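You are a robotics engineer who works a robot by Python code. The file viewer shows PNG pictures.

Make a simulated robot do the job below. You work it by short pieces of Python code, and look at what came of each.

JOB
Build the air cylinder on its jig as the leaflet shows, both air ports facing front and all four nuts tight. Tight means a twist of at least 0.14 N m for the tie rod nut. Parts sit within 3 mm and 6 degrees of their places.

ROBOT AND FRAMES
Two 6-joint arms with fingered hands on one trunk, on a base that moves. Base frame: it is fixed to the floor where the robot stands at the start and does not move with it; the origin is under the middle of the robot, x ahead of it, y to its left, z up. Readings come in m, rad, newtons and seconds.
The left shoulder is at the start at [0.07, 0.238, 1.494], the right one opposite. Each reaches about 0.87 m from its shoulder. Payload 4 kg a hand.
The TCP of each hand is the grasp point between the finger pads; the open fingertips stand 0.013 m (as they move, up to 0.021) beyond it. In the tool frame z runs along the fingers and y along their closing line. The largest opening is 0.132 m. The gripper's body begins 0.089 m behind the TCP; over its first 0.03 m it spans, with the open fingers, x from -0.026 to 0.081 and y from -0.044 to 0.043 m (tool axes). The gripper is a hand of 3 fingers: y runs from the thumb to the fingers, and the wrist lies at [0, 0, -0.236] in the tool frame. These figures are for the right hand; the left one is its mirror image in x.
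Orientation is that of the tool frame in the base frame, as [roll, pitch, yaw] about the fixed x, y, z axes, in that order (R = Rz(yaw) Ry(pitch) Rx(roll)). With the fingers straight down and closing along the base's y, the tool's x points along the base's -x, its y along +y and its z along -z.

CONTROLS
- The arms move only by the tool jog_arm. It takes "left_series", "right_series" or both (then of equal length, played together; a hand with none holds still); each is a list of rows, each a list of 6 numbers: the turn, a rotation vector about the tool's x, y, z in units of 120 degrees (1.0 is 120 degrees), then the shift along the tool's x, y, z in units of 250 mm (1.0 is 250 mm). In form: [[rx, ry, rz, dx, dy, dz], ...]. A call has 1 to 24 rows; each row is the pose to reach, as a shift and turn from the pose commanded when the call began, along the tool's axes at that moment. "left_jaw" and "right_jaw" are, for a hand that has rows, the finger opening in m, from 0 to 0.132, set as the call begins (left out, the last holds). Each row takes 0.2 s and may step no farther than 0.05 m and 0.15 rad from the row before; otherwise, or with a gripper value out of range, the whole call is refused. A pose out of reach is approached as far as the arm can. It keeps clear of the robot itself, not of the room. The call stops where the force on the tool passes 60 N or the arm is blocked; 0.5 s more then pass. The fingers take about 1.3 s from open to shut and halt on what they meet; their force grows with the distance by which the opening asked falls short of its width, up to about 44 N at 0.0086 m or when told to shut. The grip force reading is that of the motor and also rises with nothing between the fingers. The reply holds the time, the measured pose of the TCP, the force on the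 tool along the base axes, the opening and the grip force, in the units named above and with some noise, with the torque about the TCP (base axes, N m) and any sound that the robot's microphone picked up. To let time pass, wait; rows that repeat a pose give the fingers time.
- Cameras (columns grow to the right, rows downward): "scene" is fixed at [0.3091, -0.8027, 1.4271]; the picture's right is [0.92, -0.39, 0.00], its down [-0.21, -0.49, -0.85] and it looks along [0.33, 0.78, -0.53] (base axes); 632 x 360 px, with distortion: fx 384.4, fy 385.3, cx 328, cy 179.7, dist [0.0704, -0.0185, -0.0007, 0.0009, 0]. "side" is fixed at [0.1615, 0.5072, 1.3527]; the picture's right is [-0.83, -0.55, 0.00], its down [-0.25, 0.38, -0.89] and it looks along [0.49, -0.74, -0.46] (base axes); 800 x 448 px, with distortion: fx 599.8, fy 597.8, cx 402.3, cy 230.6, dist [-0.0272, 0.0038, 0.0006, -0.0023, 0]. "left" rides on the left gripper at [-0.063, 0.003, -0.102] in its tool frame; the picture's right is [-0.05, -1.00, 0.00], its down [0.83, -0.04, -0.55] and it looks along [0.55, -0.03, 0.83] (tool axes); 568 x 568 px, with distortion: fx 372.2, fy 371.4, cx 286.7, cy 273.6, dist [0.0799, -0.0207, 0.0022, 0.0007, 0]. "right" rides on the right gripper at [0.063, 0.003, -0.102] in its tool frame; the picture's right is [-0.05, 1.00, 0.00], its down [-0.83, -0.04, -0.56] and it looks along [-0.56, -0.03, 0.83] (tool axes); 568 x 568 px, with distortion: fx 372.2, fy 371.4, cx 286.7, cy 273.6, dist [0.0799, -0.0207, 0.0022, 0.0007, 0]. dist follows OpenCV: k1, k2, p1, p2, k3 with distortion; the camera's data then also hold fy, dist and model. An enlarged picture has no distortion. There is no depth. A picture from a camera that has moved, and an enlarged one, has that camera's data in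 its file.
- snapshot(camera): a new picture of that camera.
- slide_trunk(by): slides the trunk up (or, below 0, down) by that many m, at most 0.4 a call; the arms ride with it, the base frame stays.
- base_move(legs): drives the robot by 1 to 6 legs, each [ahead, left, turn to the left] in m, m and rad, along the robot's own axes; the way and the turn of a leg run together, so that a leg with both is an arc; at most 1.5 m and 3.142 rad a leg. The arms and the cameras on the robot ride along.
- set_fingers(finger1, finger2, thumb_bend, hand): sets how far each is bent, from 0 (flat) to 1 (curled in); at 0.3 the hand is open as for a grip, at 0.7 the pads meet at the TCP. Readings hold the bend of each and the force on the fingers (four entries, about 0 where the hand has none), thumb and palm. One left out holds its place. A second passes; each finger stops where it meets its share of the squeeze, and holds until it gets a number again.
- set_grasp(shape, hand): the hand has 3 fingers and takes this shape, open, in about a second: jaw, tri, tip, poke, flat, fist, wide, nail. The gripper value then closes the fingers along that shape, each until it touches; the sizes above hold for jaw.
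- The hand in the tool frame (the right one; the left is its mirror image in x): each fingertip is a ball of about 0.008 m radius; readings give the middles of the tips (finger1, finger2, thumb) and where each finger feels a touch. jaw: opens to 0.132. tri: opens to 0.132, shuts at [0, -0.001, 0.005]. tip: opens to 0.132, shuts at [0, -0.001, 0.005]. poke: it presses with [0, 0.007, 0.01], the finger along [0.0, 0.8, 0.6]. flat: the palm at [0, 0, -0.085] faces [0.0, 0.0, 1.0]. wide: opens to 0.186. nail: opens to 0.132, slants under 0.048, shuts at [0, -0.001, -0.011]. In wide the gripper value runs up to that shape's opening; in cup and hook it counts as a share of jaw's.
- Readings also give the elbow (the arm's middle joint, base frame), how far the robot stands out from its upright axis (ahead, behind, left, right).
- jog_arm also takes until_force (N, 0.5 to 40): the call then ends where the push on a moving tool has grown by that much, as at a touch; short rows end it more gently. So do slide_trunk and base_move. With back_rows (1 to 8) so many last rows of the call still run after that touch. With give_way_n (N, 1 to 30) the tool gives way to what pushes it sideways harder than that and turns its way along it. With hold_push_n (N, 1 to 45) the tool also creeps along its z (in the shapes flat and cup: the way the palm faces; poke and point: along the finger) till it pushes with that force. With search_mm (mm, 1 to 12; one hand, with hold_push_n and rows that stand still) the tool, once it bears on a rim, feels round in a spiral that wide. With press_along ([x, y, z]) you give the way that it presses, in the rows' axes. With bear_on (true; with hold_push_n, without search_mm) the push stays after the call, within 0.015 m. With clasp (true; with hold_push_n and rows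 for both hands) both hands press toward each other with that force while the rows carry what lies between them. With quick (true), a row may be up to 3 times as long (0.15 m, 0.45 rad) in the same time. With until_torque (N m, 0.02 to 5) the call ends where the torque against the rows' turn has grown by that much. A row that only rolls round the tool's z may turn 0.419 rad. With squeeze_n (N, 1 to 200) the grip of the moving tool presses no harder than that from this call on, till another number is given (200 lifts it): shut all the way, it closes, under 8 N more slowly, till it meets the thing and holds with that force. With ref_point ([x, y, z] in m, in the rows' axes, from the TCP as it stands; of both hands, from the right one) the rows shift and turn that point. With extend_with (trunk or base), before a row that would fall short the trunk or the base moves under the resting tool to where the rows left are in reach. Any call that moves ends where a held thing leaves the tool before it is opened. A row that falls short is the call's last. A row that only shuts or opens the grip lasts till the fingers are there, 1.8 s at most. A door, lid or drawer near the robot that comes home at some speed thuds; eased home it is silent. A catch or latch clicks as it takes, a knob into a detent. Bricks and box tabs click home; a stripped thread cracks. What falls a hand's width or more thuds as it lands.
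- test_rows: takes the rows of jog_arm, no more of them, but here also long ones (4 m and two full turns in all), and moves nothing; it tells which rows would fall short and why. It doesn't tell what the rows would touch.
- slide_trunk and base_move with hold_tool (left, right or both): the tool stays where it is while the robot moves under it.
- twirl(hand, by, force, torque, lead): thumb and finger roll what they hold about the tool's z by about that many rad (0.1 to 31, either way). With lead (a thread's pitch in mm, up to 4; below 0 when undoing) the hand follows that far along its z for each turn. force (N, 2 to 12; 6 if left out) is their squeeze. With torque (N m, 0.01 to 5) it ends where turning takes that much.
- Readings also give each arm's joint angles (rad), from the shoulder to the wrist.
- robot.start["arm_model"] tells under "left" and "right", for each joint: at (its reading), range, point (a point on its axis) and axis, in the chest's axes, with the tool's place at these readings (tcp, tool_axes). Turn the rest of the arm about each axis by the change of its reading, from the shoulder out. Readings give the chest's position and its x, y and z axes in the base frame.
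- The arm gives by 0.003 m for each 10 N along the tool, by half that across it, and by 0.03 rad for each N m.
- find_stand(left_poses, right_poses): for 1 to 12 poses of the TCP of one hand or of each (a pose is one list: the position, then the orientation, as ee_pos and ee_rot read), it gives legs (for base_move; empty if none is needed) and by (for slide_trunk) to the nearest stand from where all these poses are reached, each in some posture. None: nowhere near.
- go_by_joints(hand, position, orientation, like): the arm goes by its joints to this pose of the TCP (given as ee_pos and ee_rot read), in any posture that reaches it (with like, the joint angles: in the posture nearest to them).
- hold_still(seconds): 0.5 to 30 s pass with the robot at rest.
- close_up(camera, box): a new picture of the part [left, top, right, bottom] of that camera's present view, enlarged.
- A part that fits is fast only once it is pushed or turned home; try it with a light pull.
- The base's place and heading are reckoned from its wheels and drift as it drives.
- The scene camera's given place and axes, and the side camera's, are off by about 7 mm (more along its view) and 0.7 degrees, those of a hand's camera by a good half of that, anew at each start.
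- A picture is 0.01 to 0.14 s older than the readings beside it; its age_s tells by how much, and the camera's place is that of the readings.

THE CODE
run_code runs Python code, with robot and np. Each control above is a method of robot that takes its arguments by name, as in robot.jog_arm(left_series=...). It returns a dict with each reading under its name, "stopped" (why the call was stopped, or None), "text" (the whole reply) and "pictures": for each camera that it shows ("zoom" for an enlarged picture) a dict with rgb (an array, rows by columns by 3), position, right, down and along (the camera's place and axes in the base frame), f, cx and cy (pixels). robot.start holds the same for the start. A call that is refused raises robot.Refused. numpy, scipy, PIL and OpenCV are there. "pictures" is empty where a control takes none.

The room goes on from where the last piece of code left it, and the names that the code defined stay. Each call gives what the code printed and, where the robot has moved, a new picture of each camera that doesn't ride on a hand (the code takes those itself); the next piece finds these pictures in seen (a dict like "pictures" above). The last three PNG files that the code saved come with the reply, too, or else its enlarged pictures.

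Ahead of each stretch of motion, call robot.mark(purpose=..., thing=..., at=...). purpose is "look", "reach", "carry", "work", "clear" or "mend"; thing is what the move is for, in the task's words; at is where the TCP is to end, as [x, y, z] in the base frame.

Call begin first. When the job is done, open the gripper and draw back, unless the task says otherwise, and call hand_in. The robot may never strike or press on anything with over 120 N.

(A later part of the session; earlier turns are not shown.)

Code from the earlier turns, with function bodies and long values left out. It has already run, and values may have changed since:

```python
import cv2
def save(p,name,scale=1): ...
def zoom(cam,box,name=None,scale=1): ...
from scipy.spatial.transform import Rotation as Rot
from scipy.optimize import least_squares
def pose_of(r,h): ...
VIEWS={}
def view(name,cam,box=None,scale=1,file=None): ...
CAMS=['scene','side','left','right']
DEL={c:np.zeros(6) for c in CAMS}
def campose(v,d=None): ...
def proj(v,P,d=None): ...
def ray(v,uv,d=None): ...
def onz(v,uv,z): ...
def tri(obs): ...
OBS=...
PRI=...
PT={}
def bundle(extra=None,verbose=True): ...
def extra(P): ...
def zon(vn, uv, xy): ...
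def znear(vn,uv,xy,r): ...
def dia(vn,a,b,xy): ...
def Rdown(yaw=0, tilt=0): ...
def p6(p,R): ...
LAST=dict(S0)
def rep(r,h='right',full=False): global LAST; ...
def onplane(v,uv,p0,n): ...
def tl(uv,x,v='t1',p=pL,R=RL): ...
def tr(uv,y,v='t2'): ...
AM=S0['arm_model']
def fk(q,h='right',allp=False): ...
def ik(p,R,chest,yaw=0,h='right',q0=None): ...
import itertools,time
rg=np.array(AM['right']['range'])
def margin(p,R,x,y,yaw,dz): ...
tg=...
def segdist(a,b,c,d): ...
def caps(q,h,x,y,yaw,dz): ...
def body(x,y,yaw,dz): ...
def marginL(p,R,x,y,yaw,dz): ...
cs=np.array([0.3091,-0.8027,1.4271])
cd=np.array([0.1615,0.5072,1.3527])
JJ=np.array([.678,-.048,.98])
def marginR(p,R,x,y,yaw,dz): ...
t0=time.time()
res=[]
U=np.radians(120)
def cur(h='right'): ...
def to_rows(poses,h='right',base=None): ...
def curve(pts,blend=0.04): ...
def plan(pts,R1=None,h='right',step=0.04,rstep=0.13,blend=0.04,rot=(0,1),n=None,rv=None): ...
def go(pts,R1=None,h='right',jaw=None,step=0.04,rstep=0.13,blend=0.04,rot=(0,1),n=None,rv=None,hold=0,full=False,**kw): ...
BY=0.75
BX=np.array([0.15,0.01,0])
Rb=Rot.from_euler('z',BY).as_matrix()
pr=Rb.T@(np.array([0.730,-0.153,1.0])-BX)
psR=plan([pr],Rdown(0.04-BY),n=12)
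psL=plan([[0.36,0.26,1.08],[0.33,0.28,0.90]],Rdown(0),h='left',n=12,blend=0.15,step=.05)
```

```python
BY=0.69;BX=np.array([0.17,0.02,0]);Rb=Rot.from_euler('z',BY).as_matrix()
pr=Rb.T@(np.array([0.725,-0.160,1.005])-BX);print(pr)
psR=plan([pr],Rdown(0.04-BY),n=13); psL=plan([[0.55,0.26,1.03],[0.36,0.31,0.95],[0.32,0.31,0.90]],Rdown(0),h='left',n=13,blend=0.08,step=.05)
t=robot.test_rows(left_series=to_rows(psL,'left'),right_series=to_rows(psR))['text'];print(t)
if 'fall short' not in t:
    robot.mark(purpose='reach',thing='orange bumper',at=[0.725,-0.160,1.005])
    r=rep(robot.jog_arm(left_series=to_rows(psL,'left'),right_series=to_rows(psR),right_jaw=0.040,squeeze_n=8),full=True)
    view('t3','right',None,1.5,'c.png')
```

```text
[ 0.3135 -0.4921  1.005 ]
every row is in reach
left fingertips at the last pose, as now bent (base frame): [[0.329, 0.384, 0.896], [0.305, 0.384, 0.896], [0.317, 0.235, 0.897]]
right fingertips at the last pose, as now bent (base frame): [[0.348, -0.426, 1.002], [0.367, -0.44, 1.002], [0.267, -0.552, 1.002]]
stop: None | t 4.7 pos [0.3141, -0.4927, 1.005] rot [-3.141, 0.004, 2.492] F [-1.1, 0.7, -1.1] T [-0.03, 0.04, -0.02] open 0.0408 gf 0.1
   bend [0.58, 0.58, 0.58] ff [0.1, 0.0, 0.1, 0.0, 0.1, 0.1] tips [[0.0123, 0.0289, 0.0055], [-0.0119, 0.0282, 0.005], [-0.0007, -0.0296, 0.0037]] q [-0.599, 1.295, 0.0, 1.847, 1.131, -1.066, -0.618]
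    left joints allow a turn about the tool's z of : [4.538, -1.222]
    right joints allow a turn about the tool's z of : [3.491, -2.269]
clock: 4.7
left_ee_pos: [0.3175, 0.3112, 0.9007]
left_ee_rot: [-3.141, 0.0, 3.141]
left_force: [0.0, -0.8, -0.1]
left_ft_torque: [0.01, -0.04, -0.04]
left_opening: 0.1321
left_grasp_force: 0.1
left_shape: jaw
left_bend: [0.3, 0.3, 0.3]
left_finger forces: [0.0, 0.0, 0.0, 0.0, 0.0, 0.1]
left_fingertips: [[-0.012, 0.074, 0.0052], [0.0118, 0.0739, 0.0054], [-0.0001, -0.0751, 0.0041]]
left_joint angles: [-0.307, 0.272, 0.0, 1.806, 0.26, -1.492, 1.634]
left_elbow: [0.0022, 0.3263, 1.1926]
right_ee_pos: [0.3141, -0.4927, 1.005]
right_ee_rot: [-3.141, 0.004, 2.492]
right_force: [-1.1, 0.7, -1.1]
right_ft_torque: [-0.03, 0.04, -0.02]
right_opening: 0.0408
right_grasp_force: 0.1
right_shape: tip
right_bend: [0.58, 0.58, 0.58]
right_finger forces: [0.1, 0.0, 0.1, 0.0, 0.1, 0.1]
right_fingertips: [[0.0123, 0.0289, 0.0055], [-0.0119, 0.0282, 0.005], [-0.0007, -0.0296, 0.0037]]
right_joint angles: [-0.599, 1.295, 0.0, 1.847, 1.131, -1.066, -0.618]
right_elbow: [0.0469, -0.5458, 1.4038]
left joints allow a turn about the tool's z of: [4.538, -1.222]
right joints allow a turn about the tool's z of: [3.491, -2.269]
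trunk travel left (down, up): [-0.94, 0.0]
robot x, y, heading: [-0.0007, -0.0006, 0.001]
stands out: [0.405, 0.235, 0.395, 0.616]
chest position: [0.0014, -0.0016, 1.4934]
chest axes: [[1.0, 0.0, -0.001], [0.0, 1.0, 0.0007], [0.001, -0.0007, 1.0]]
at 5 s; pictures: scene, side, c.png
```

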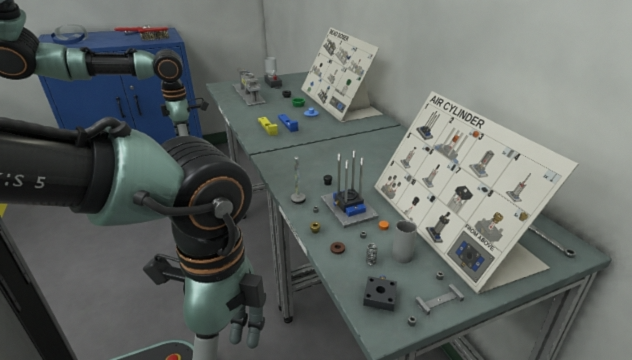

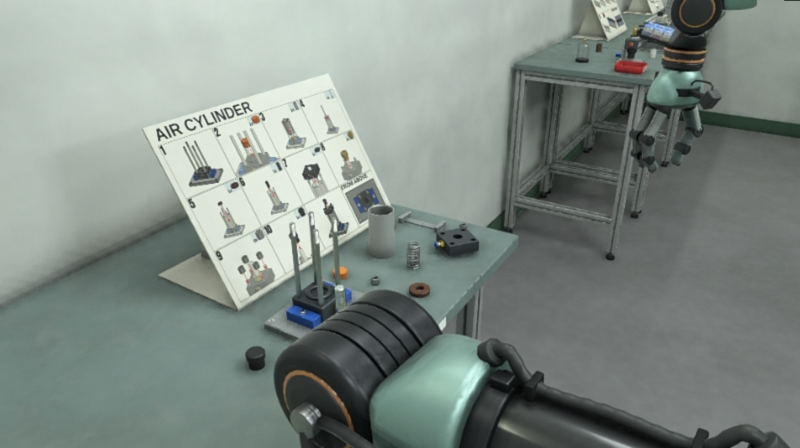

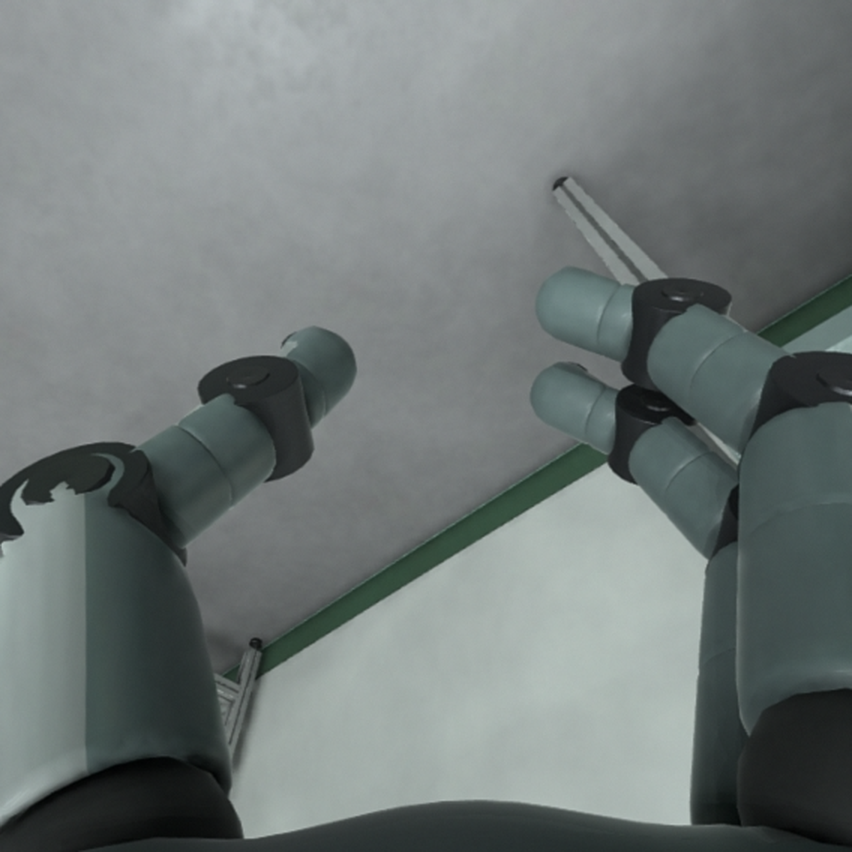

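```python
v=VIEWS['t3']; v['pose']=cur(); pR,RR=cur()
def tt(uv,x): return (RR.T@(onplane(v,uv,pR+RR@np.array([x,0,0]),RR[:,0])-pR))*1000
print('f1 tip',tt((571,302),.012),'DIP',tt((680,294),.0215),'PIP',tt((843,382),.023))
print('f2 tip',tt((560,393),-.012),'DIP',tt((657,403),-.0025))
print('th tip',tt((322,362),0),'DIP',tt((250,377),.0105),'PIP',tt((68,480),.0115))
print('proj tips',proj(v,pR+np.array(LAST['right_fingertips'])@RR.T))
for (x,y,yaw) in ((.17,.02,.69),(.19,.05,.58),(.2,.08,.52),(.22,.1,.45),(.24,.14,.35)):
    print((x,y,yaw))
    for k,p in dict(jig=[.678,-.048],near=[.68,-.12],bump=[.724,-.153],tube=[.7125,-.258],cap=[.606,-.345],nutC=[.75,-.344],nutD=[.633,-.418],pist=[.565,.036],knob=[.674,.087]).items():
        s=''
        for z in (.83,.88,.93,.98,1.03,1.08,1.12):
            q,e,el=ik(p+[z],Rdown(0),np.array([x,y,1.4947]),yaw,'right',[0.2,0.4,0,1.5,0.4,-1.6,-1.])
            s+=' %5.2f/%4.2f'%(q[1],q[5]+2.007) if e<1e-4 else '     --    '
        print('   %5s'%k,s)
save(VIEWS['sA'],'a.png',0.2)
```

```text
f1 tip [12.     28.3925 14.0505] DIP [21.5    42.6046 -7.1367] PIP [ 23.      49.7162 -41.6156]
f2 tip [-12.      27.8141  13.8831] DIP [-2.5    42.8929 -6.5755]
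th tip [  0.     -29.8599  13.3815] DIP [ 10.5    -38.0291 -11.1343] PIP [ 11.5    -55.7712 -41.094 ]
proj tips [[581.9247 316.3488]
 [568.9931 412.4296]
 [316.6689 385.2416]]
(0.17, 0.02, 0.69)
     jig   0.34/0.75  0.41/0.62  0.49/0.50  0.59/0.40  0.72/0.32  0.88/0.29  1.04/0.30
    near   0.50/0.84  0.60/0.74  0.74/0.68  0.93/0.68  1.27/0.83     --         --    
    bump   0.57/0.89  0.69/0.79  0.83/0.75  1.04/0.77  1.48/1.04     --         --    
    tube   0.75/1.05  0.91/1.04  1.16/1.13     --         --         --         --    
     cap   0.86/1.36  1.10/1.48     --         --         --         --         --    
    nutC   0.81/1.10  0.96/1.09  1.19/1.19     --         --         --         --    
    nutD   0.89/1.36  1.10/1.49     --         --         --         --         --    
    pist   0.00/0.70  0.01/0.54  0.01/0.39  0.01/0.23  0.01/0.06     --         --    
    knob   0.07/0.72  0.08/0.54  0.09/0.38  0.11/0.22  0.12/0.07     --         --    
(0.19, 0.05, 0.58)
     jig   0.28/0.73  0.33/0.59  0.40/0.45  0.48/0.33  0.58/0.23  0.70/0.15  0.80/0.10
    near   0.44/0.81  0.53/0.69  0.65/0.61  0.81/0.57  1.04/0.60     --         --    
    bump   0.52/0.85  0.62/0.74  0.74/0.66  0.90/0.64  1.14/0.70     --         --    
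    tube   0.70/1.00  0.85/0.96  1.06/1.00     --         --         --         --    
     cap   0.85/1.29  1.08/1.39     --         --         --         --         --    
    nutC   0.77/1.06  0.91/1.01  1.11/1.05     --         --         --         --    
    nutD   0.88/1.29  1.09/1.39     --         --         --         --         --    
    pist  -0.06/0.71 -0.07/0.55 -0.09/0.40 -0.11/0.24 -0.13/0.08     --         --    
    knob  -0.01/0.71 -0.01/0.53 -0.01/0.37 -0.01/0.22 -0.01/0.06     --         --    
(0.2, 0.08, 0.52)
     jig   0.28/0.73  0.33/0.59  0.40/0.45  0.48/0.34  0.58/0.23  0.70/0.15  0.81/0.11
    near   0.44/0.81  0.54/0.70  0.65/0.61  0.81/0.57  1.04/0.60     --         --    
    bump   0.51/0.84  0.61/0.73  0.73/0.66  0.89/0.63  1.12/0.67     --         --    
    tube   0.70/0.99  0.84/0.94  1.03/0.96  1.43/1.21     --         --         --    
     cap   0.85/1.27  1.07/1.36     --         --         --         --         --    
    nutC   0.75/1.05  0.89/0.98  1.06/0.99  1.37/1.16     --         --         --    
    nutD   0.87/1.25  1.07/1.33     --         --         --         --         --    
    pist  -0.05/0.71 -0.06/0.56 -0.08/0.41 -0.10/0.25 -0.13/0.08     --         --    
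    knob  -0.02/0.70 -0.02/0.53 -0.02/0.37 -0.03/0.21 -0.03/0.05     --         --    
(0.22, 0.1, 0.45)
     jig   0.24/0.72  0.29/0.57  0.35/0.44  0.42/0.31  0.51/0.19  0.62/0.09  0.71/0.03
    near   0.41/0.79  0.50/0.67  0.61/0.58  0.75/0.52  0.96/0.53  1.32/0.70     --    
    bump   0.48/0.83  0.57/0.71  0.69/0.62  0.83/0.57  1.03/0.59  1.39/0.78     --    
    tube   0.67/0.97  0.81/0.91  0.99/0.91  1.30/1.06     --         --         --    
     cap   0.84/1.24  1.06/1.32     --         --         --         --         --    
    nutC   0.73/1.03  0.86/0.95  1.03/0.94  1.28/1.05     --         --         --    
    nutD   0.86/1.22  1.05/1.28  1.42/1.57     --         --         --         --    
    pist  -0.09/0.72 -0.11/0.57 -0.14/0.42 -0.17/0.27 -0.22/0.11     --         --    
    knob  -0.06/0.70 -0.08/0.53 -0.09/0.37 -0.10/0.21 -0.12/0.06     --         --    
(0.24, 0.14, 0.35)
     jig   0.23/0.72  0.27/0.57  0.33/0.43  0.40/0.30  0.48/0.18  0.59/0.07  0.68/0.00
    near   0.40/0.79  0.48/0.66  0.59/0.57  0.73/0.50  0.91/0.49  1.21/0.59     --    
    bump   0.46/0.81  0.55/0.69  0.65/0.60  0.79/0.53  0.96/0.52  1.21/0.59     --    
    tube   0.65/0.94  0.77/0.86  0.93/0.84  1.17/0.91     --         --         --    
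     cap   0.83/1.19  1.03/1.24  1.47/1.58     --         --         --         --    
    nutC   0.69/1.04  0.81/0.90  0.95/0.86  1.14/0.88     --         --         --    
    nutD   0.84/1.15  1.01/1.18  1.28/1.34     --         --         --         --    
    pist  -0.09/0.73 -0.11/0.59 -0.14/0.44 -0.17/0.29 -0.22/0.13     --         --    
    knob  -0.09/0.69 -0.11/0.53 -0.13/0.37 -0.15/0.22 -0.18/0.06     --         --
at 5 s; pictures: a.png
```

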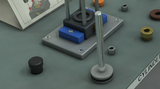

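```python
th=0.54; ch=Rot.from_euler('z',-th/2).apply([0.2,0.07,0])*(th/2)/np.sin(th/2); print(ch)
for k in ('nutC','knob','nutD','jig hi','pist hi'): print(k,marginR(tg[k],Rdown(0),.2,.07,th,0))
robot.mark(purpose='reach',thing='orange bumper',at=[0.722,-0.19,1.005])
r=rep(robot.base_move(legs=[[float(ch[0]),float(ch[1]),th]]))
print(r['robot x, y, heading'],r['chest position'],r['chest axes'])
v=view('r1','right',None,1.5,'c.png'); v['pose']=cur()
```

```text
[0.214  0.0143 0.    ]
nutC (np.float64(0.30735639448103436), array([-0.0176,  0.7484,  0.    ,  0.6574,  1.0017, -0.941 , -1.7609]))
knob (np.float64(0.38293303331462947), array([ 0.0614, -0.0185,  0.    ,  1.2598, -0.0186, -1.3238, -1.0252]))
nutD (np.float64(0.441066661635373), array([-0.5283,  0.8589,  0.    ,  0.929 ,  1.343 , -0.7375, -1.7709]))
jig hi (np.float64(0.11286313127126757), array([-0.1304,  0.7987,  0.    ,  2.222 ,  0.8477, -1.8943, -0.5549]))
pist hi (np.float64(0.17017510133591895), array([-0.3252, -0.0447,  0.    ,  2.1602, -0.0435, -1.837 , -1.0565]))
stop: None | t 7.2 pos [0.7217, -0.1955, 1.0049] rot [-3.14, 0.002, 3.024] F [0.8, 1.0, -0.5] T [0.02, 0.0, -0.02] open 0.0408 gf 0.0
   bend [0.58, 0.58, 0.58] ff [0.1, 0.0, 0.0, 0.0, 0.0, 0.0] tips [[0.0123, 0.0289, 0.0055], [-0.0119, 0.0282, 0.005], [-0.0007, -0.0296, 0.0037]] q [-0.597, 1.295, 0.0, 1.845, 1.131, -1.068, -0.618]
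[0.2033, 0.0697, 0.532] [0.204, 0.0693, 1.4937] [[0.8621, 0.5067, -0.0023], [-0.5067, 0.8621, 0.0006], [0.0023, 0.0007, 1.0]]
at 7 s; pictures: scene, side, c.png
```

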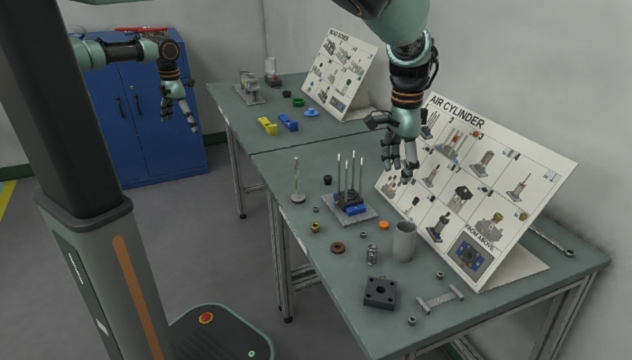

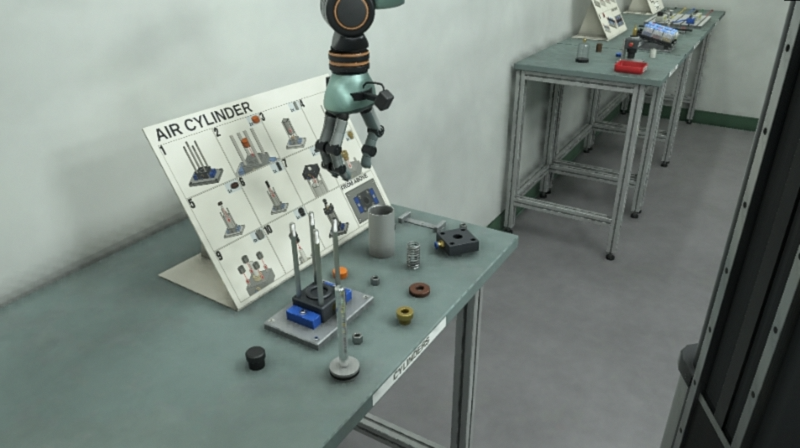

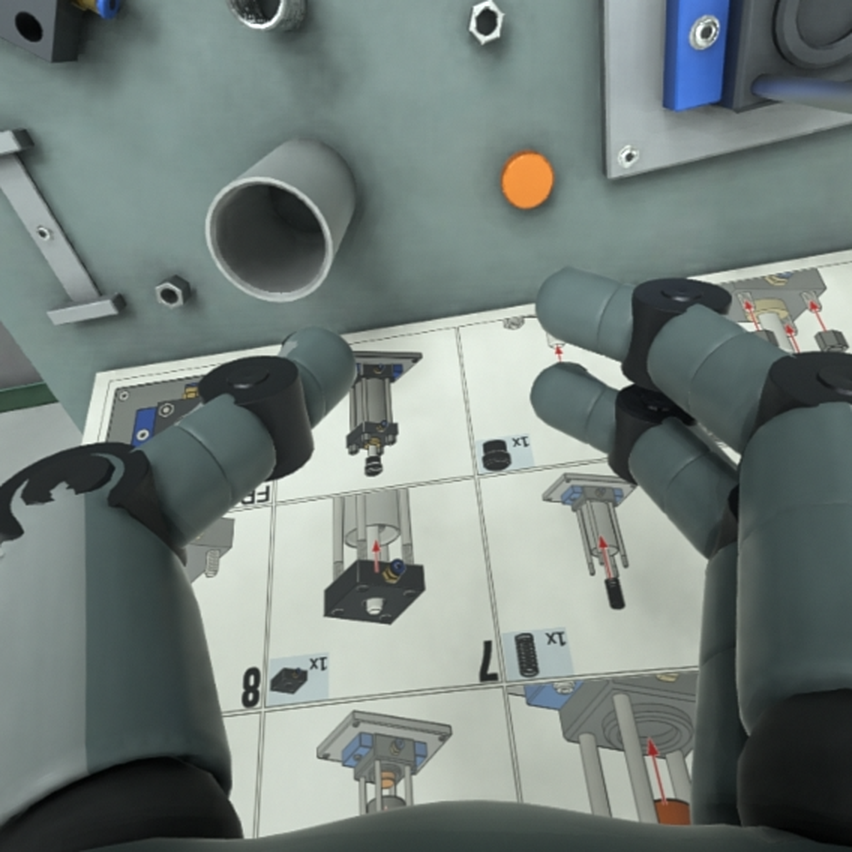

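```python
_view=view
def view(name,cam,box=None,scale=1,file=None):
    v=_view(name,cam,box,scale,file); v['post']=True
    v['pose']=cur(); v['tips']=np.array(LAST['right_fingertips']); return v
VIEWS['r1']['post']=True
view('r1a','right',[300,0,470,170],1.7,'a.png')
view('r1b','right',[10,70,250,240],1.7,'b.png')
view('h1s','side',[285,75,435,185],1.5,'c.png')
```

```text
at 7 s; pictures: a.png, b.png, c.png
```

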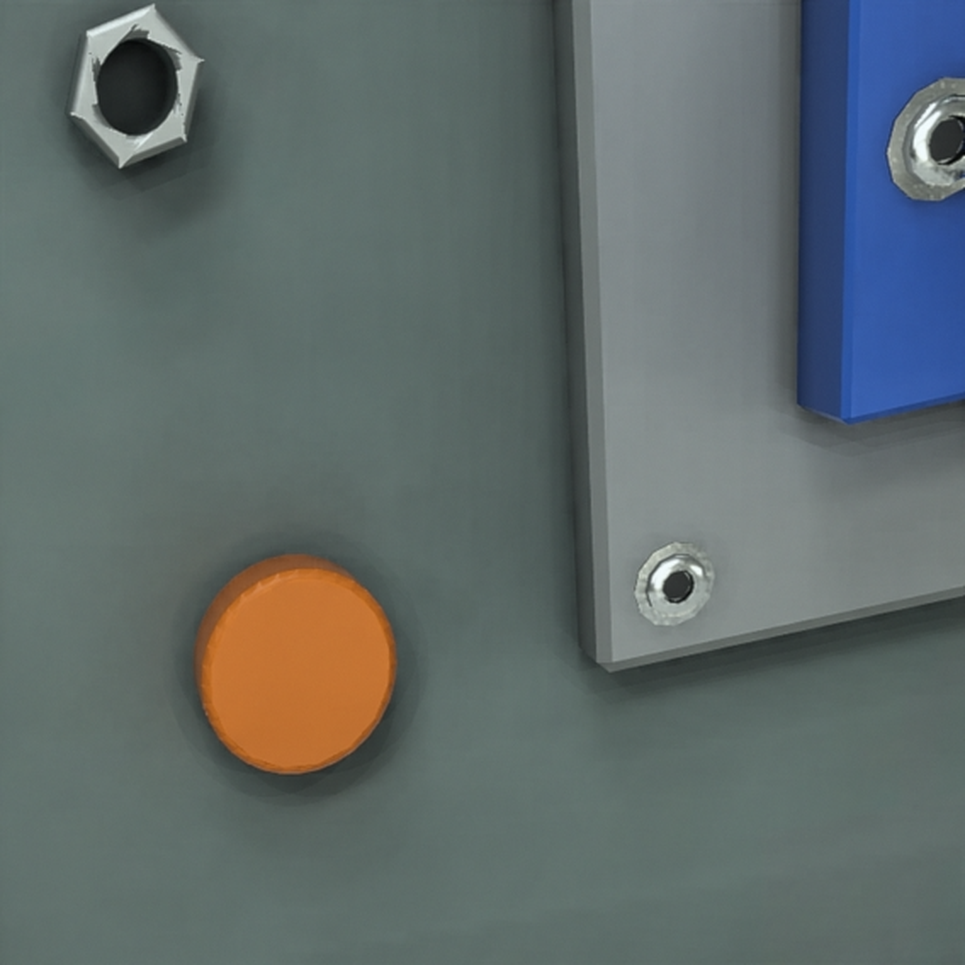

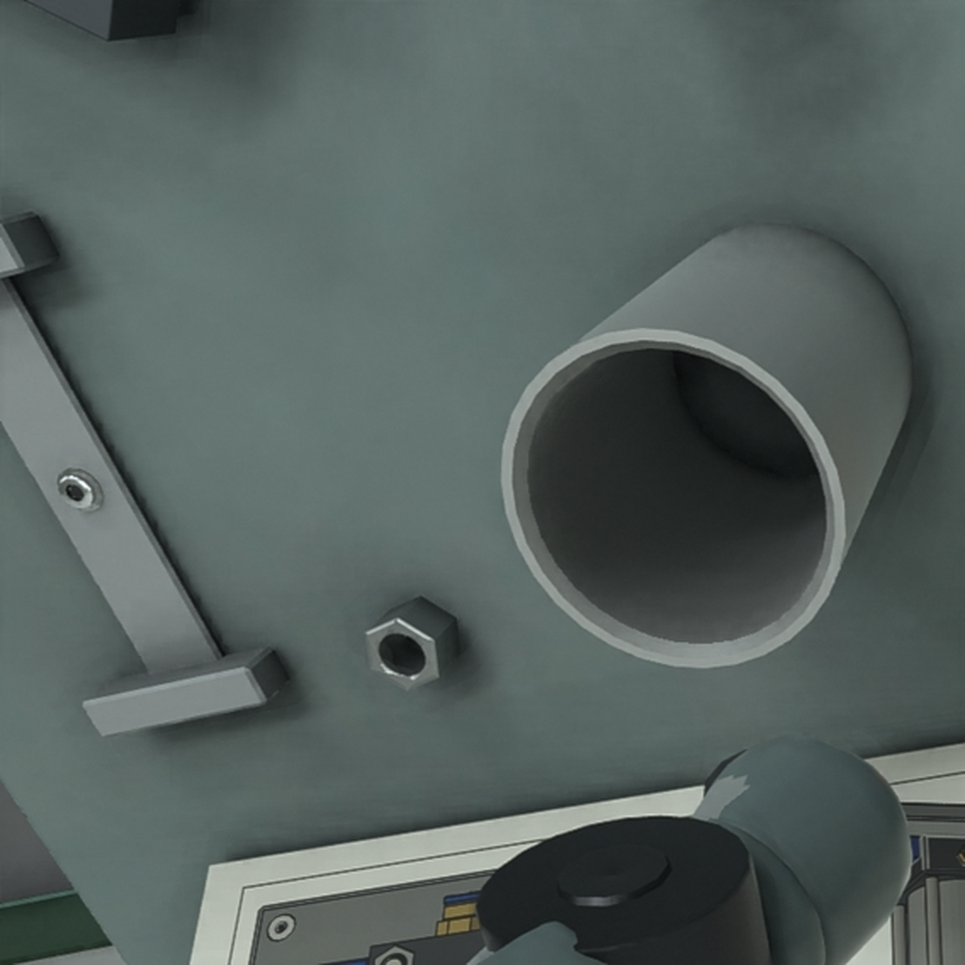

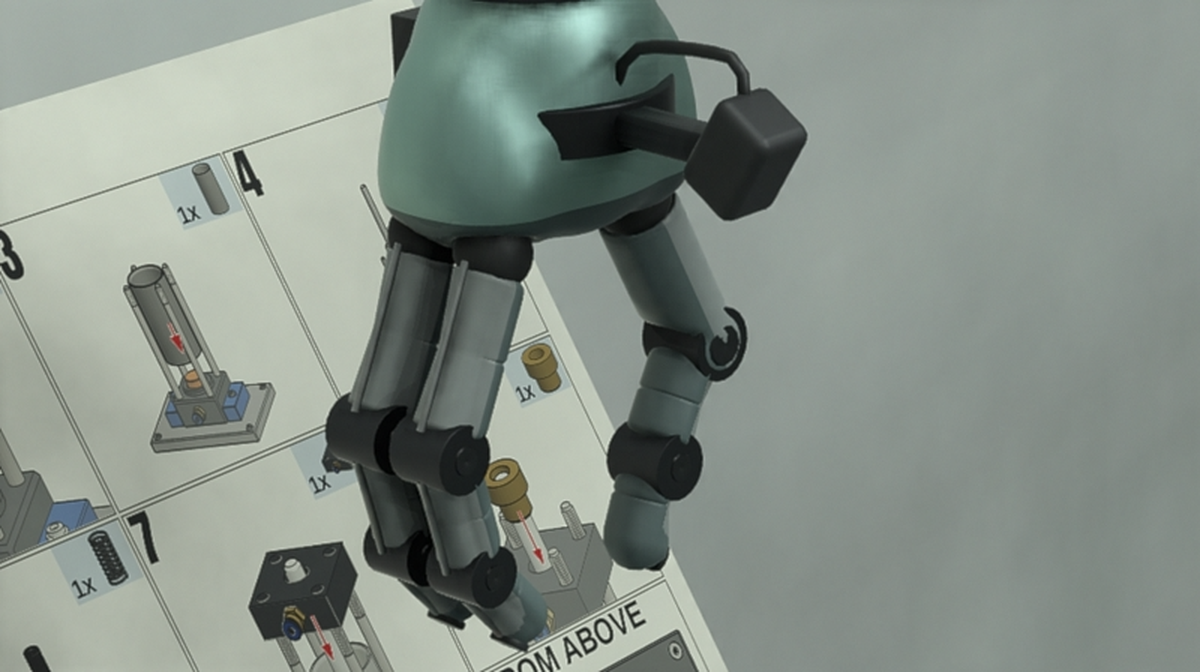

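```python
view('h1c','scene',[345,110,465,185],2,'a.png')
view('r1c','right',[320,150,510,340],1.7,'b.png')
view('r1d','right',[100,170,290,360],1.7,'c.png')
```

```text
at 7 s; pictures: a.png, b.png, c.png
```

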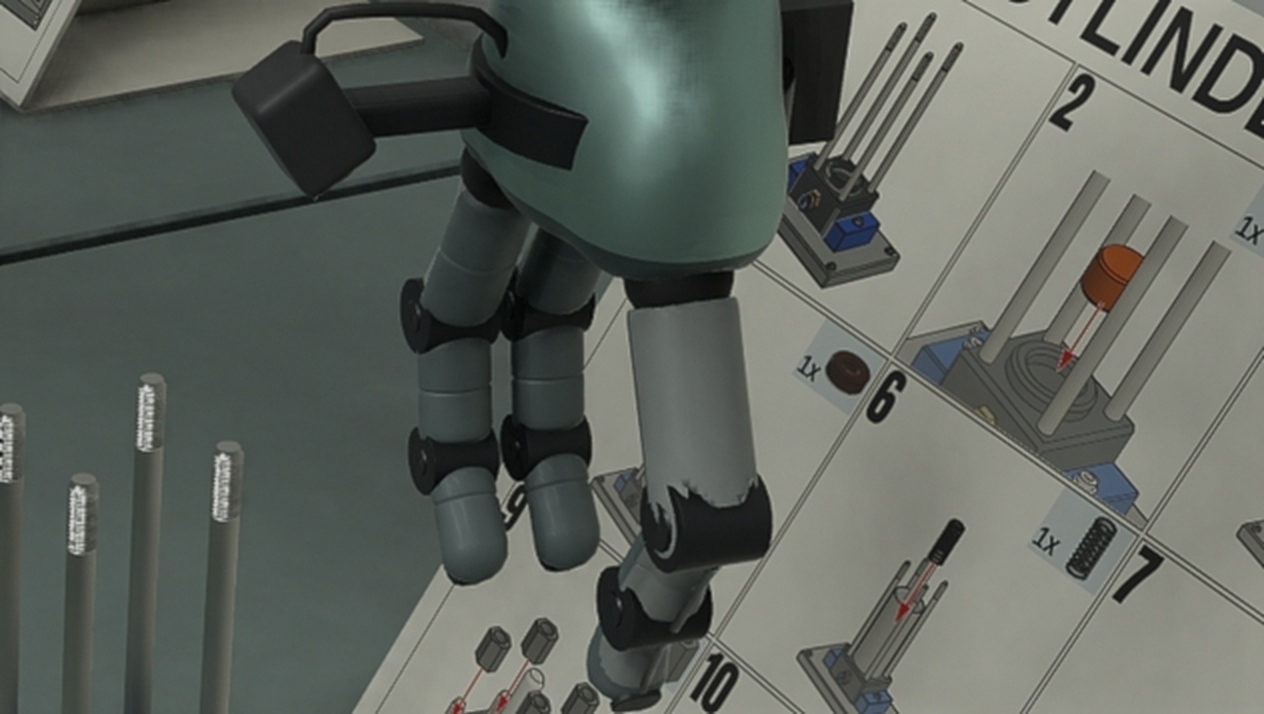

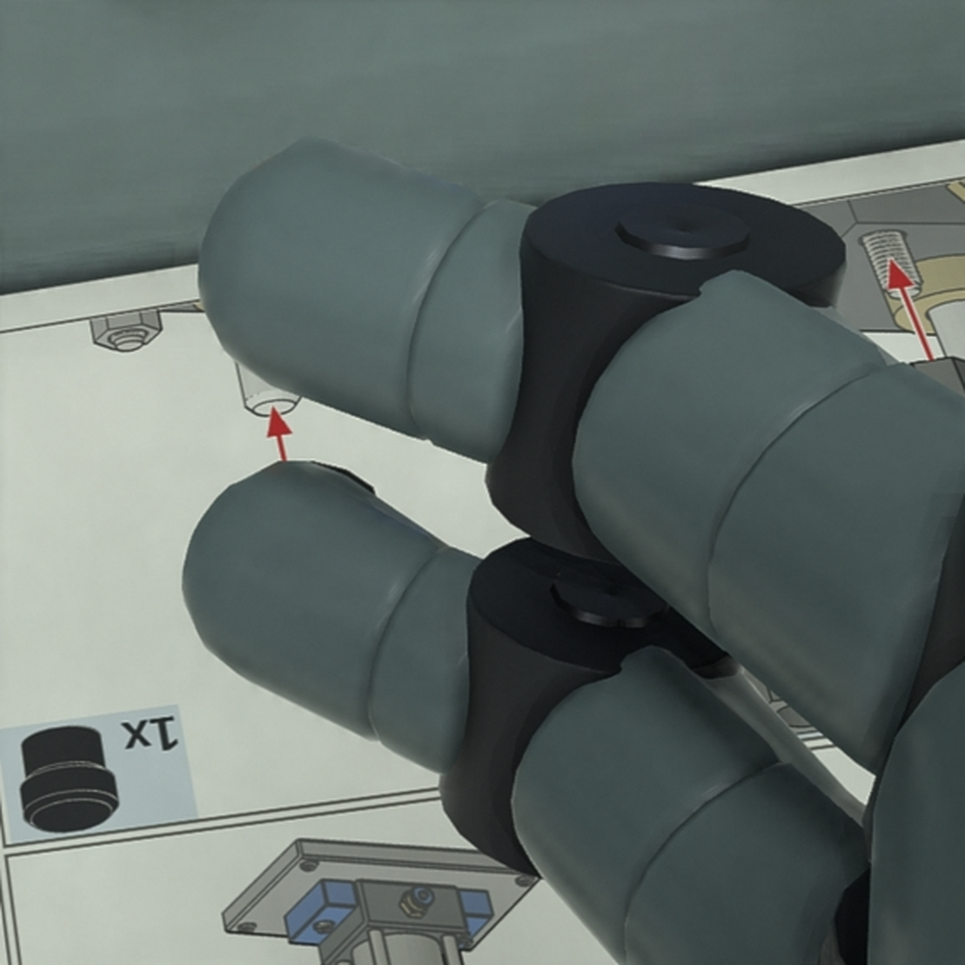

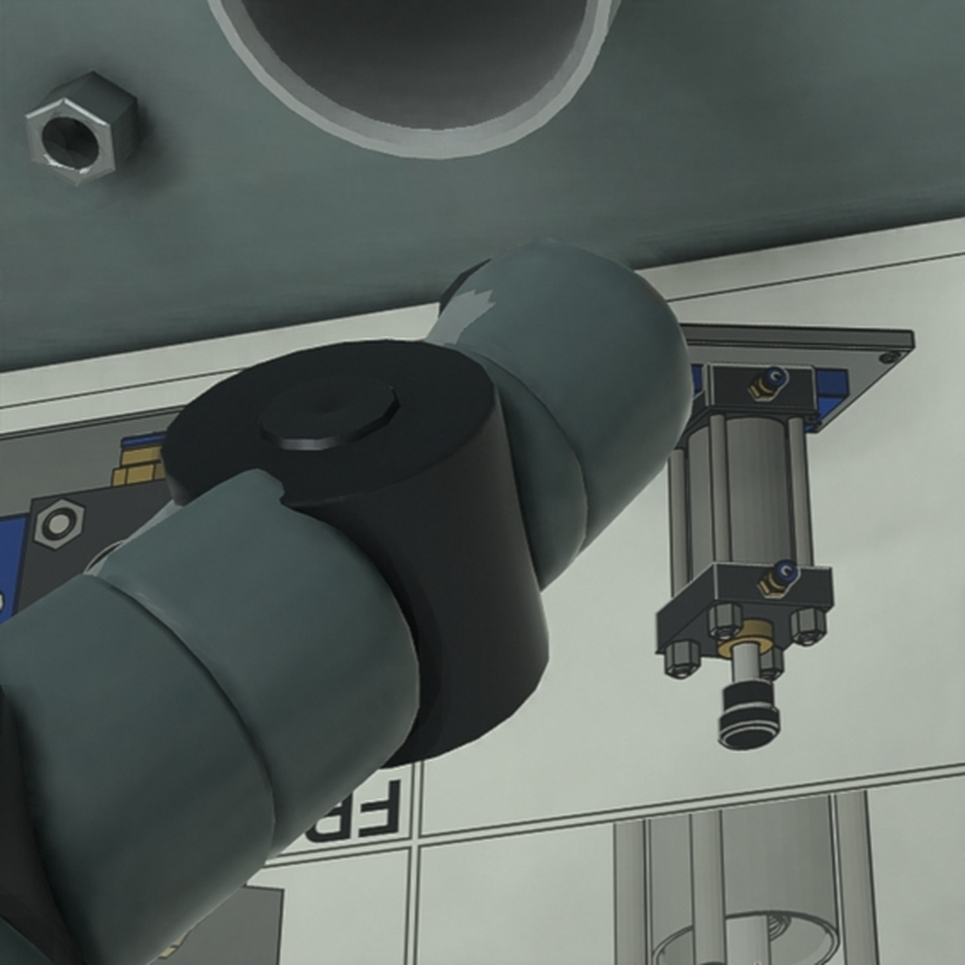

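```python
G=np.zeros(3); GC=np.array([.67,-.15,0]); VD={}
def vkey(v): return tuple(np.round(v['position'],5))
def campose(v,d=None,g=None,vd=None):
    if d is None: d=DEL[v['cam']]
    if g is None: g=G
    if '_R' not in v:
        R=np.array([v['right'],v['down'],v['along']],float).T; U_,_,Vt=np.linalg.svd(R); v['_R']=U_@Vt
    R=v['_R']; c=np.array(v['position'])+R@d[:3]; R=R@cv2.Rodrigues(np.array(d[3:]))[0]
    if not (v.get('post') and v['cam']=='right'):
        cz,sz=np.cos(g[2]),np.sin(g[2]); Rg=np.array([[cz,-sz,0],[sz,cz,0],[0,0,1]]); c=Rg@(c-GC)+GC+[g[0],g[1],0]; R=Rg@R
    if v['cam'] in('right','left'):
        if vd is None: vd=VD.get(vkey(v))
        if vd is not None: c=c+vd[:3]; R=cv2.Rodrigues(np.array(vd[3:]))[0]@R
    return c,R
def projc(v,cR,P):
    c,R=cR; q=(np.atleast_2d(P)-c)@R
    x=q[:,0]/q[:,2]; y=q[:,1]/q[:,2]
    if v.get('dist') is not None:
        k1,k2,p1,p2,k3=v['dist']; r2=x*x+y*y; g=1+k1*r2+k2*r2**2+k3*r2**3
        x,y=x*g+2*p1*x*y+p2*(r2+2*x*x), y*g+p1*(r2+2*y*y)+2*p2*x*y
    uv=np.stack([v['f']*x+v['cx'],v.get('fy',v['f'])*y+v['cy']],1); uv=(uv+.5)*v['scale']-.5
    return uv if np.ndim(P)>1 else uv[0]
def proj(v,P): return projc(v,campose(v),P)
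KNOWN={}   # name -> (point in base frame, sigma)
def bundle(verbose=True,only=None):
    names=[n for n in OBS if n in KNOWN or len({(VIEWS[k]['cam'],tuple(np.round(VIEWS[k]['position'],2))) for k in OBS[n]})>1]
    used=sorted({k for n in names for k in OBS[n]}); keys=sorted({vkey(VIEWS[k]) for k in used if VIEWS[k]['cam'] in('right','left')})
    o1=27; o2=o1+6*len(keys)
    x0=np.concatenate([DEL[c] for c in CAMS]+[G]+[VD.get(k,np.zeros(6)) for k in keys]+[PT[n] if n in PT else (KNOWN[n][0] if n in KNOWN else tri(OBS[n])) for n in names])
    byv={k:([i for i,n in enumerate(names) if k in OBS[n]],np.array([OBS[n][k] for n in names if k in OBS[n]],float)) for k in used}
    def f(x,det=False):
        D={c:x[6*i:6*i+6] for i,c in enumerate(CAMS)}; g=x[24:27]; V={k:x[o1+6*i:o1+6*i+6] for i,k in enumerate(keys)}
        PP=x[o2:].reshape(-1,3); P=dict(zip(names,PP))
        r=[D[c]/np.array(PRI[c]) for c in CAMS]+[g/np.array([.02,.02,.03])]+[V[k]/np.array([.0002]*3+[.0006]*3) for k in keys]; dd={}
        for k,(ii,uv) in byv.items():
            v=VIEWS[k]; cR=campose(v,D[v['cam']],g,V.get(vkey(v)))
            mm=(projc(v,cR,PP[ii])-uv)/(v['f']*v['scale'])*np.linalg.norm(PP[ii]-cR[0],axis=1)[:,None]
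            w=np.array([SIG.get(names[i],0.0002) for i in ii])[:,None]; r.append((mm/w).ravel())
            if det:
                for i,m in zip(ii,mm): dd[names[i],k]=m*1000
        for n in names:
            if n in KNOWN: r.append((P[n]-KNOWN[n][0])/KNOWN[n][1])
        r.append(np.array(extra(P)))
        return (D,g,V,P,dd) if det else np.concatenate(r)
    s=least_squares(f,x0,x_scale=0.001,loss='soft_l1',f_scale=2,max_nfev=40)
    D,g,V,P,dd=f(s.x,True); DEL.update(D); PT.update(P); G[:]=g; VD.update(V)
    if verbose:
        for c in CAMS: print(c,D[c][:3]*1000,np.degrees(D[c][3:]))
        print('G',g); print('VD',[np.round(V[k]*1000,1).tolist() for k in keys])
        for n in names:
            if only is None or n in only: print(n,P[n],' '.join('%s:%.2f'%(k,np.linalg.norm(dd[n,k])) for k in OBS[n]))
SIG={'knob':0.0006,'ring':0.0005,'bump':0.0003,'scr_mm':0.0003,'scr_pm':0.0003,'blue_m':0.0003}
def add(n,**kw): OBS.setdefault(n,{}).update(kw)
add('nutB',r1a=(136.5,86));add('bump',r1a=(298,670));add('scr_pm',r1a=(678.5,586));add('blue_m',r1a=(950,141))
add('tube',r1b=(671,490));add('nutC',r1b=(402,654.5),r1d=(70,141.5));add('hold',r1b=(75,492))
add('dip1',r1c=(683,228),h1s=(494,578),h1c=(420,462));add('dipT',r1d=(330,408),h1s=(680,466),h1c=(609,610))
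add('pip1',h1s=(464,461),h1c=(410,317));add('pipT',h1s=(724,347),h1c=(657,530))
add('tip1',r1c=(328,268),h1c=(473,548));add('tip2',r1c=(298,577),h1c=(565,537));add('tipT',r1d=(568,363),h1s=(636,537))
for n in('tip1','tip2','tipT'): SIG[n]=0.0006
SIG['tube']=0.0006
bundle()
pR,RR=cur()
for n in('tip1','tip2','tipT','dip1','pip1','dipT','pipT'): print(n,(RR.T@(PT[n]-pR))*1000)
save(VIEWS['sA'],'a.png',0.2)
```

```text
scene [-3.5637  0.7235  9.9016] [-0.0245 -0.3646 -0.2402]
side [-1.145   6.5862  5.027 ] [0.0278 0.1951 0.1164]
left [-1.034   0.634  -0.7531] [-0.0174  0.1375  0.1701]
right [-3.11    2.3896 -2.1864] [ 0.2503 -0.1216 -0.0991]
G [ 0.0004 -0.0006  0.0014]
VD [[0.0, -0.0, -0.1, -0.1, 0.0, 0.0], [-0.0, 0.0, 0.1, 0.1, 0.0, -0.0], [-0.0, 0.0, 0.0, -0.1, 0.0, -0.0]]
scr_mp [0.6332 0.0103 0.8303] sA:0.06 cA:0.04 lA:0.06
scr_mm [ 0.6384 -0.1118  0.8304] sA:0.26 sC:0.21 cA:0.27 cB:0.14 rB:0.06
scr_pm [ 0.7205 -0.1089  0.8303] sA:0.16 cA:0.28 cB:0.22 rB:0.35 r1a:0.07
blue_p [ 0.6751 -0.011   0.8474] sA:0.00 lA:0.00
blue_m [ 0.6787 -0.0875  0.8473] cA:0.08 cB:0.49 rB:0.24 r1a:0.13
nutA [ 0.591  -0.0283  0.8285] sA:0.13 cA:0.03 cB:0.10 lA:0.06
nutB [ 0.6603 -0.1669  0.8285] sA:0.04 sC:0.10 cB:0.16 rB:0.07 r1a:0.15
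nutC [ 0.749  -0.3441  0.8283] cC:0.12 rA:0.19 r1b:0.06 r1d:0.12
nutD [ 0.6325 -0.4182  0.8286] sB:0.09 cC:0.09 rA:0.10
bush [ 0.5612 -0.1044  0.8368] sA:0.10 sC:0.09 cA:0.21 cB:0.04 rB:0.12 lA:0.01
rodtop [0.5647 0.0345 0.9516] sA:0.17 sC:0.06 cA:0.13 lA:0.04
knob [0.673  0.0857 0.8389] sA:0.64 cA:0.58 lA:0.20
ring [ 0.5855 -0.1847  0.8259] sC:0.29 cB:0.09 rB:0.20
bump [ 0.7231 -0.1542  0.828 ] sC:0.09 cA:0.08 cB:0.18 rB:0.07 r1a:0.18
cap_c [ 0.6061 -0.3458  0.8415] sB:0.03 cC:0.07 rA:0.08
cap_1 [ 0.6015 -0.3171  0.8416] sB:0.06 cC:0.11 rA:0.10
cap_2 [ 0.6347 -0.3413  0.8416] sB:0.01 cC:0.07 rA:0.06
cap_3 [ 0.6106 -0.3746  0.8416] sB:0.02 cC:0.06 rA:0.07
cap_4 [ 0.5773 -0.3503  0.8417] sB:0.07 cC:0.09 rA:0.06
hold [ 0.7111 -0.3944  0.8213] sB:0.13 cC:0.05 rA:0.07 r1b:0.04
tube [ 0.7113 -0.2588  0.9013] sB:0.40 sD:0.40 cB:0.65 r1b:1.83
spring [ 0.6385 -0.2487  0.8593] sB:0.01 cB:0.01
tr_pp [ 0.697  -0.0277  0.9764] sD:0.03 cA:0.06
tr_mp [ 0.6557 -0.0294  0.9766] sD:0.04 cA:0.07
tr_mm [ 0.6575 -0.0704  0.9766] sD:0.08 cA:0.16
tr_pm [ 0.6989 -0.069   0.9764] sD:0.15 cA:0.07
dip1 [ 0.7046 -0.1513  1.0129] r1c:0.12 h1s:0.01 h1c:0.15
dipT [ 0.7054 -0.2316  1.0179] r1d:0.12 h1s:0.21 h1c:0.34
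pip1 [ 0.7045 -0.1422  1.046 ] h1s:0.16 h1c:0.16
pipT [ 0.7027 -0.2485  1.0467] h1s:0.05 h1c:0.05
tip1 [ 0.7111 -0.167   0.9969] r1c:0.11 h1c:0.11
tip2 [ 0.7342 -0.1696  0.9963] r1c:0.08 h1c:0.08
tipT [ 0.7147 -0.2238  0.9986] r1d:0.10 h1s:0.10
tip1 [13.9293 27.0776  7.8877]
tip2 [-9.3519 27.2296  8.6204]
tipT [  3.6186 -28.8675   6.3323]
dip1 [22.1813 41.8706 -8.0673]
pip1 [ 23.2394  50.8815 -41.2613]
dipT [ 11.9274 -37.7376 -12.9213]
pipT [ 12.5755 -54.9477 -41.6907]
at 7 s; pictures: a.png
```

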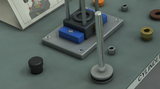

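```python
from scipy.optimize import fsolve
def finger_pts(y,x,thumb=False):
    B=np.array([33.,-88]); T=np.array([y,4. if thumb else 5.2]); L=(51,33.5,19) if thumb else (49.5,35,19); k=0. if thumb else 1.
    def pts(a):
        ph=[a[0],a[0]-a[1],a[0]-a[1]*(1+k)]; P=[B]
        for l,p in zip(L,ph): P.append(P[-1]+l*np.array([np.sin(p),np.cos(p)]))
        return np.array(P)
    a=least_squares(lambda a:pts(a)[-1]-T,[0.4,0.6],bounds=([-1,0],[2,2])).x; P=pts(a)
    return np.c_[np.full(4,x),P[:,0]*(-1 if thumb else 1),P[:,1]]
def hand_spheres(y1,y2,yt,camera=True):
    S=[]
    for nm,P,rad in (('f1',finger_pts(y1,12),(9.5,9,8)),('f2',finger_pts(y2,-12),(9.5,9,8)),('th',finger_pts(yt,0,True),(10.5,9.5,8.5))):
        for i in range(3):
            for t in np.linspace(0,1,8): S.append((nm,P[i]+(P[i+1]-P[i])*t,rad[i] if not(i==2 and t>.9) else 8))
    for x in np.linspace(-22,22,7):
        for y in np.linspace(-40,40,11):
            for z in (-89,-100,-115,-134): S.append(('palm',np.array([x,y,z]),4.))
    if camera:
        for x in (35,50,63,70): S.append(('cam',np.array([x,3,-107.]),16. if x>55 else 10))
    return np.array([s[0] for s in S]),np.array([s[1] for s in S])/1000,np.array([s[2] for s in S])/1000
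print(finger_pts(28.5,12),finger_pts(29.6,0,True),finger_pts(19,12),finger_pts(19,0,True))
RODS=np.array([[a,b] for a in(-.02065,.02065) for b in(-.02065,.02065)])
def pinchR(theta,psi,D=0.040):
    # hand whose thumb->finger1 line is level, along base y turned by psi; leaning by theta toward the camera side
    al=np.arcsin(0.012/D); e=np.array([np.sin(al),np.cos(al),0.0012/D]); e/=np.linalg.norm(e)
    ez=np.array([0,0,1.]); ez=ez-e*(e@ez); ez/=np.linalg.norm(ez); Pf=np.array([np.cross(e,ez),e,ez]).T
    return Rdown(psi)@Rot.from_euler('y',-theta).as_matrix()@Pf.T
def clear(R,pc,sp,zc,top=0.977):
    nm,P,rad=sp; W=(P-pc)@R.T; z=W[:,2]+zc; out={}
    dxy=np.min(np.linalg.norm(W[:,None,:2]-RODS[None],axis=2),axis=1)-0.00425
    d=np.where(z>top,np.hypot(np.maximum(dxy,0),z-top),dxy)-rad
    return {n:round(float(d[nm==n].min()*1000),1) for n in ('f1','f2','th','palm','cam')}
pc=np.array([.006,0,.0046])
for y2 in (50,):
  sp=hand_spheres(19,y2,19)
  for th_ in (30,35,40,45):
    for ps in (-20,-15,-10,-5,0,5,10):
        print(y2,th_,ps,clear(pinchR(np.radians(th_),np.radians(ps)),pc,sp,0.8695))
print(pinchR(np.radians(40),0))
save(VIEWS['sA'],'a.png',0.2)
```

```text
[[ 12.      33.     -88.    ]
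 [ 12.      50.5523 -41.7165]
 [ 12.      42.4881  -7.6581]
 [ 12.      28.5      5.2   ]] [[  0.     -33.     -88.    ]
 [  0.     -54.9587 -41.9694]
 [  0.     -38.7774 -12.6365]
 [  0.     -29.6      4.    ]] [[ 12.      33.     -88.    ]
 [ 12.      44.8873 -39.9485]
 [ 12.      33.7597  -6.7646]
 [ 12.      19.       5.2   ]] [[  0.     -33.     -88.    ]
 [  0.     -48.5157 -39.4175]
 [  0.     -29.6819 -11.713 ]
 [  0.     -19.       4.    ]]
50 30 -20 {'f1': 1.0, 'f2': -2.3, 'th': -9.2, 'palm': -5.2, 'cam': 38.6}
50 30 -15 {'f1': 3.1, 'f2': -4.8, 'th': -7.0, 'palm': -6.5, 'cam': 40.0}
50 30 -10 {'f1': 5.0, 'f2': -7.2, 'th': -4.6, 'palm': -5.4, 'cam': 41.6}
50 30 -5 {'f1': 5.8, 'f2': -9.1, 'th': -2.1, 'palm': -5.4, 'cam': 43.5}
50 30 0 {'f1': 4.8, 'f2': -10.1, 'th': 0.5, 'palm': -6.8, 'cam': 45.5}
50 30 5 {'f1': 4.1, 'f2': -9.2, 'th': 3.0, 'palm': -5.1, 'cam': 47.7}
50 30 10 {'f1': 3.0, 'f2': -9.7, 'th': 4.9, 'palm': -5.6, 'cam': 46.3}
50 35 -20 {'f1': 1.4, 'f2': -1.8, 'th': -9.5, 'palm': -7.5, 'cam': 45.5}
50 35 -15 {'f1': 3.2, 'f2': -3.1, 'th': -7.6, 'palm': -5.2, 'cam': 46.9}
50 35 -10 {'f1': 5.0, 'f2': -3.8, 'th': -5.2, 'palm': -5.7, 'cam': 48.5}
50 35 -5 {'f1': 6.7, 'f2': -4.2, 'th': -2.7, 'palm': -6.2, 'cam': 50.4}
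50 35 0 {'f1': 6.6, 'f2': -4.7, 'th': -0.2, 'palm': -4.4, 'cam': 52.4}
50 35 5 {'f1': 4.2, 'f2': -4.4, 'th': 2.3, 'palm': -2.4, 'cam': 54.6}
50 35 10 {'f1': 1.9, 'f2': -4.6, 'th': 4.9, 'palm': -1.8, 'cam': 52.8}
50 40 -20 {'f1': 1.5, 'f2': 3.1, 'th': -9.6, 'palm': -0.2, 'cam': 51.8}
50 40 -15 {'f1': 3.3, 'f2': 1.8, 'th': -8.0, 'palm': 0.6, 'cam': 53.2}
50 40 -10 {'f1': 5.0, 'f2': 1.1, 'th': -5.8, 'palm': 0.9, 'cam': 54.8}
50 40 -5 {'f1': 6.7, 'f2': 0.5, 'th': -3.3, 'palm': 2.1, 'cam': 56.6}
50 40 0 {'f1': 5.6, 'f2': 0.1, 'th': -0.8, 'palm': 3.9, 'cam': 58.6}
50 40 5 {'f1': 3.3, 'f2': 0.1, 'th': 1.8, 'palm': 4.9, 'cam': 60.8}
50 40 10 {'f1': 0.9, 'f2': -0.0, 'th': 4.3, 'palm': 6.4, 'cam': 58.7}
50 45 -20 {'f1': 1.7, 'f2': 6.4, 'th': -9.9, 'palm': 7.8, 'cam': 57.4}
50 45 -15 {'f1': 3.3, 'f2': 6.2, 'th': -8.3, 'palm': 8.1, 'cam': 58.8}
50 45 -10 {'f1': 5.0, 'f2': 5.4, 'th': -6.2, 'palm': 9.0, 'cam': 60.4}
50 45 -5 {'f1': 6.7, 'f2': 4.8, 'th': -3.8, 'palm': 10.3, 'cam': 62.2}
50 45 0 {'f1': 4.8, 'f2': 4.2, 'th': -1.3, 'palm': 11.5, 'cam': 64.1}
50 45 5 {'f1': 2.4, 'f2': 4.3, 'th': 1.2, 'palm': 12.9, 'cam': 66.1}
50 45 10 {'f1': 0.2, 'f2': 4.0, 'th': 3.8, 'palm': 14.6, 'cam': 64.0}
[[-0.7365  0.2114  0.6425]
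 [ 0.2999  0.9535  0.03  ]
 [-0.6063  0.2147 -0.7657]]
at 7 s; pictures: a.png
```

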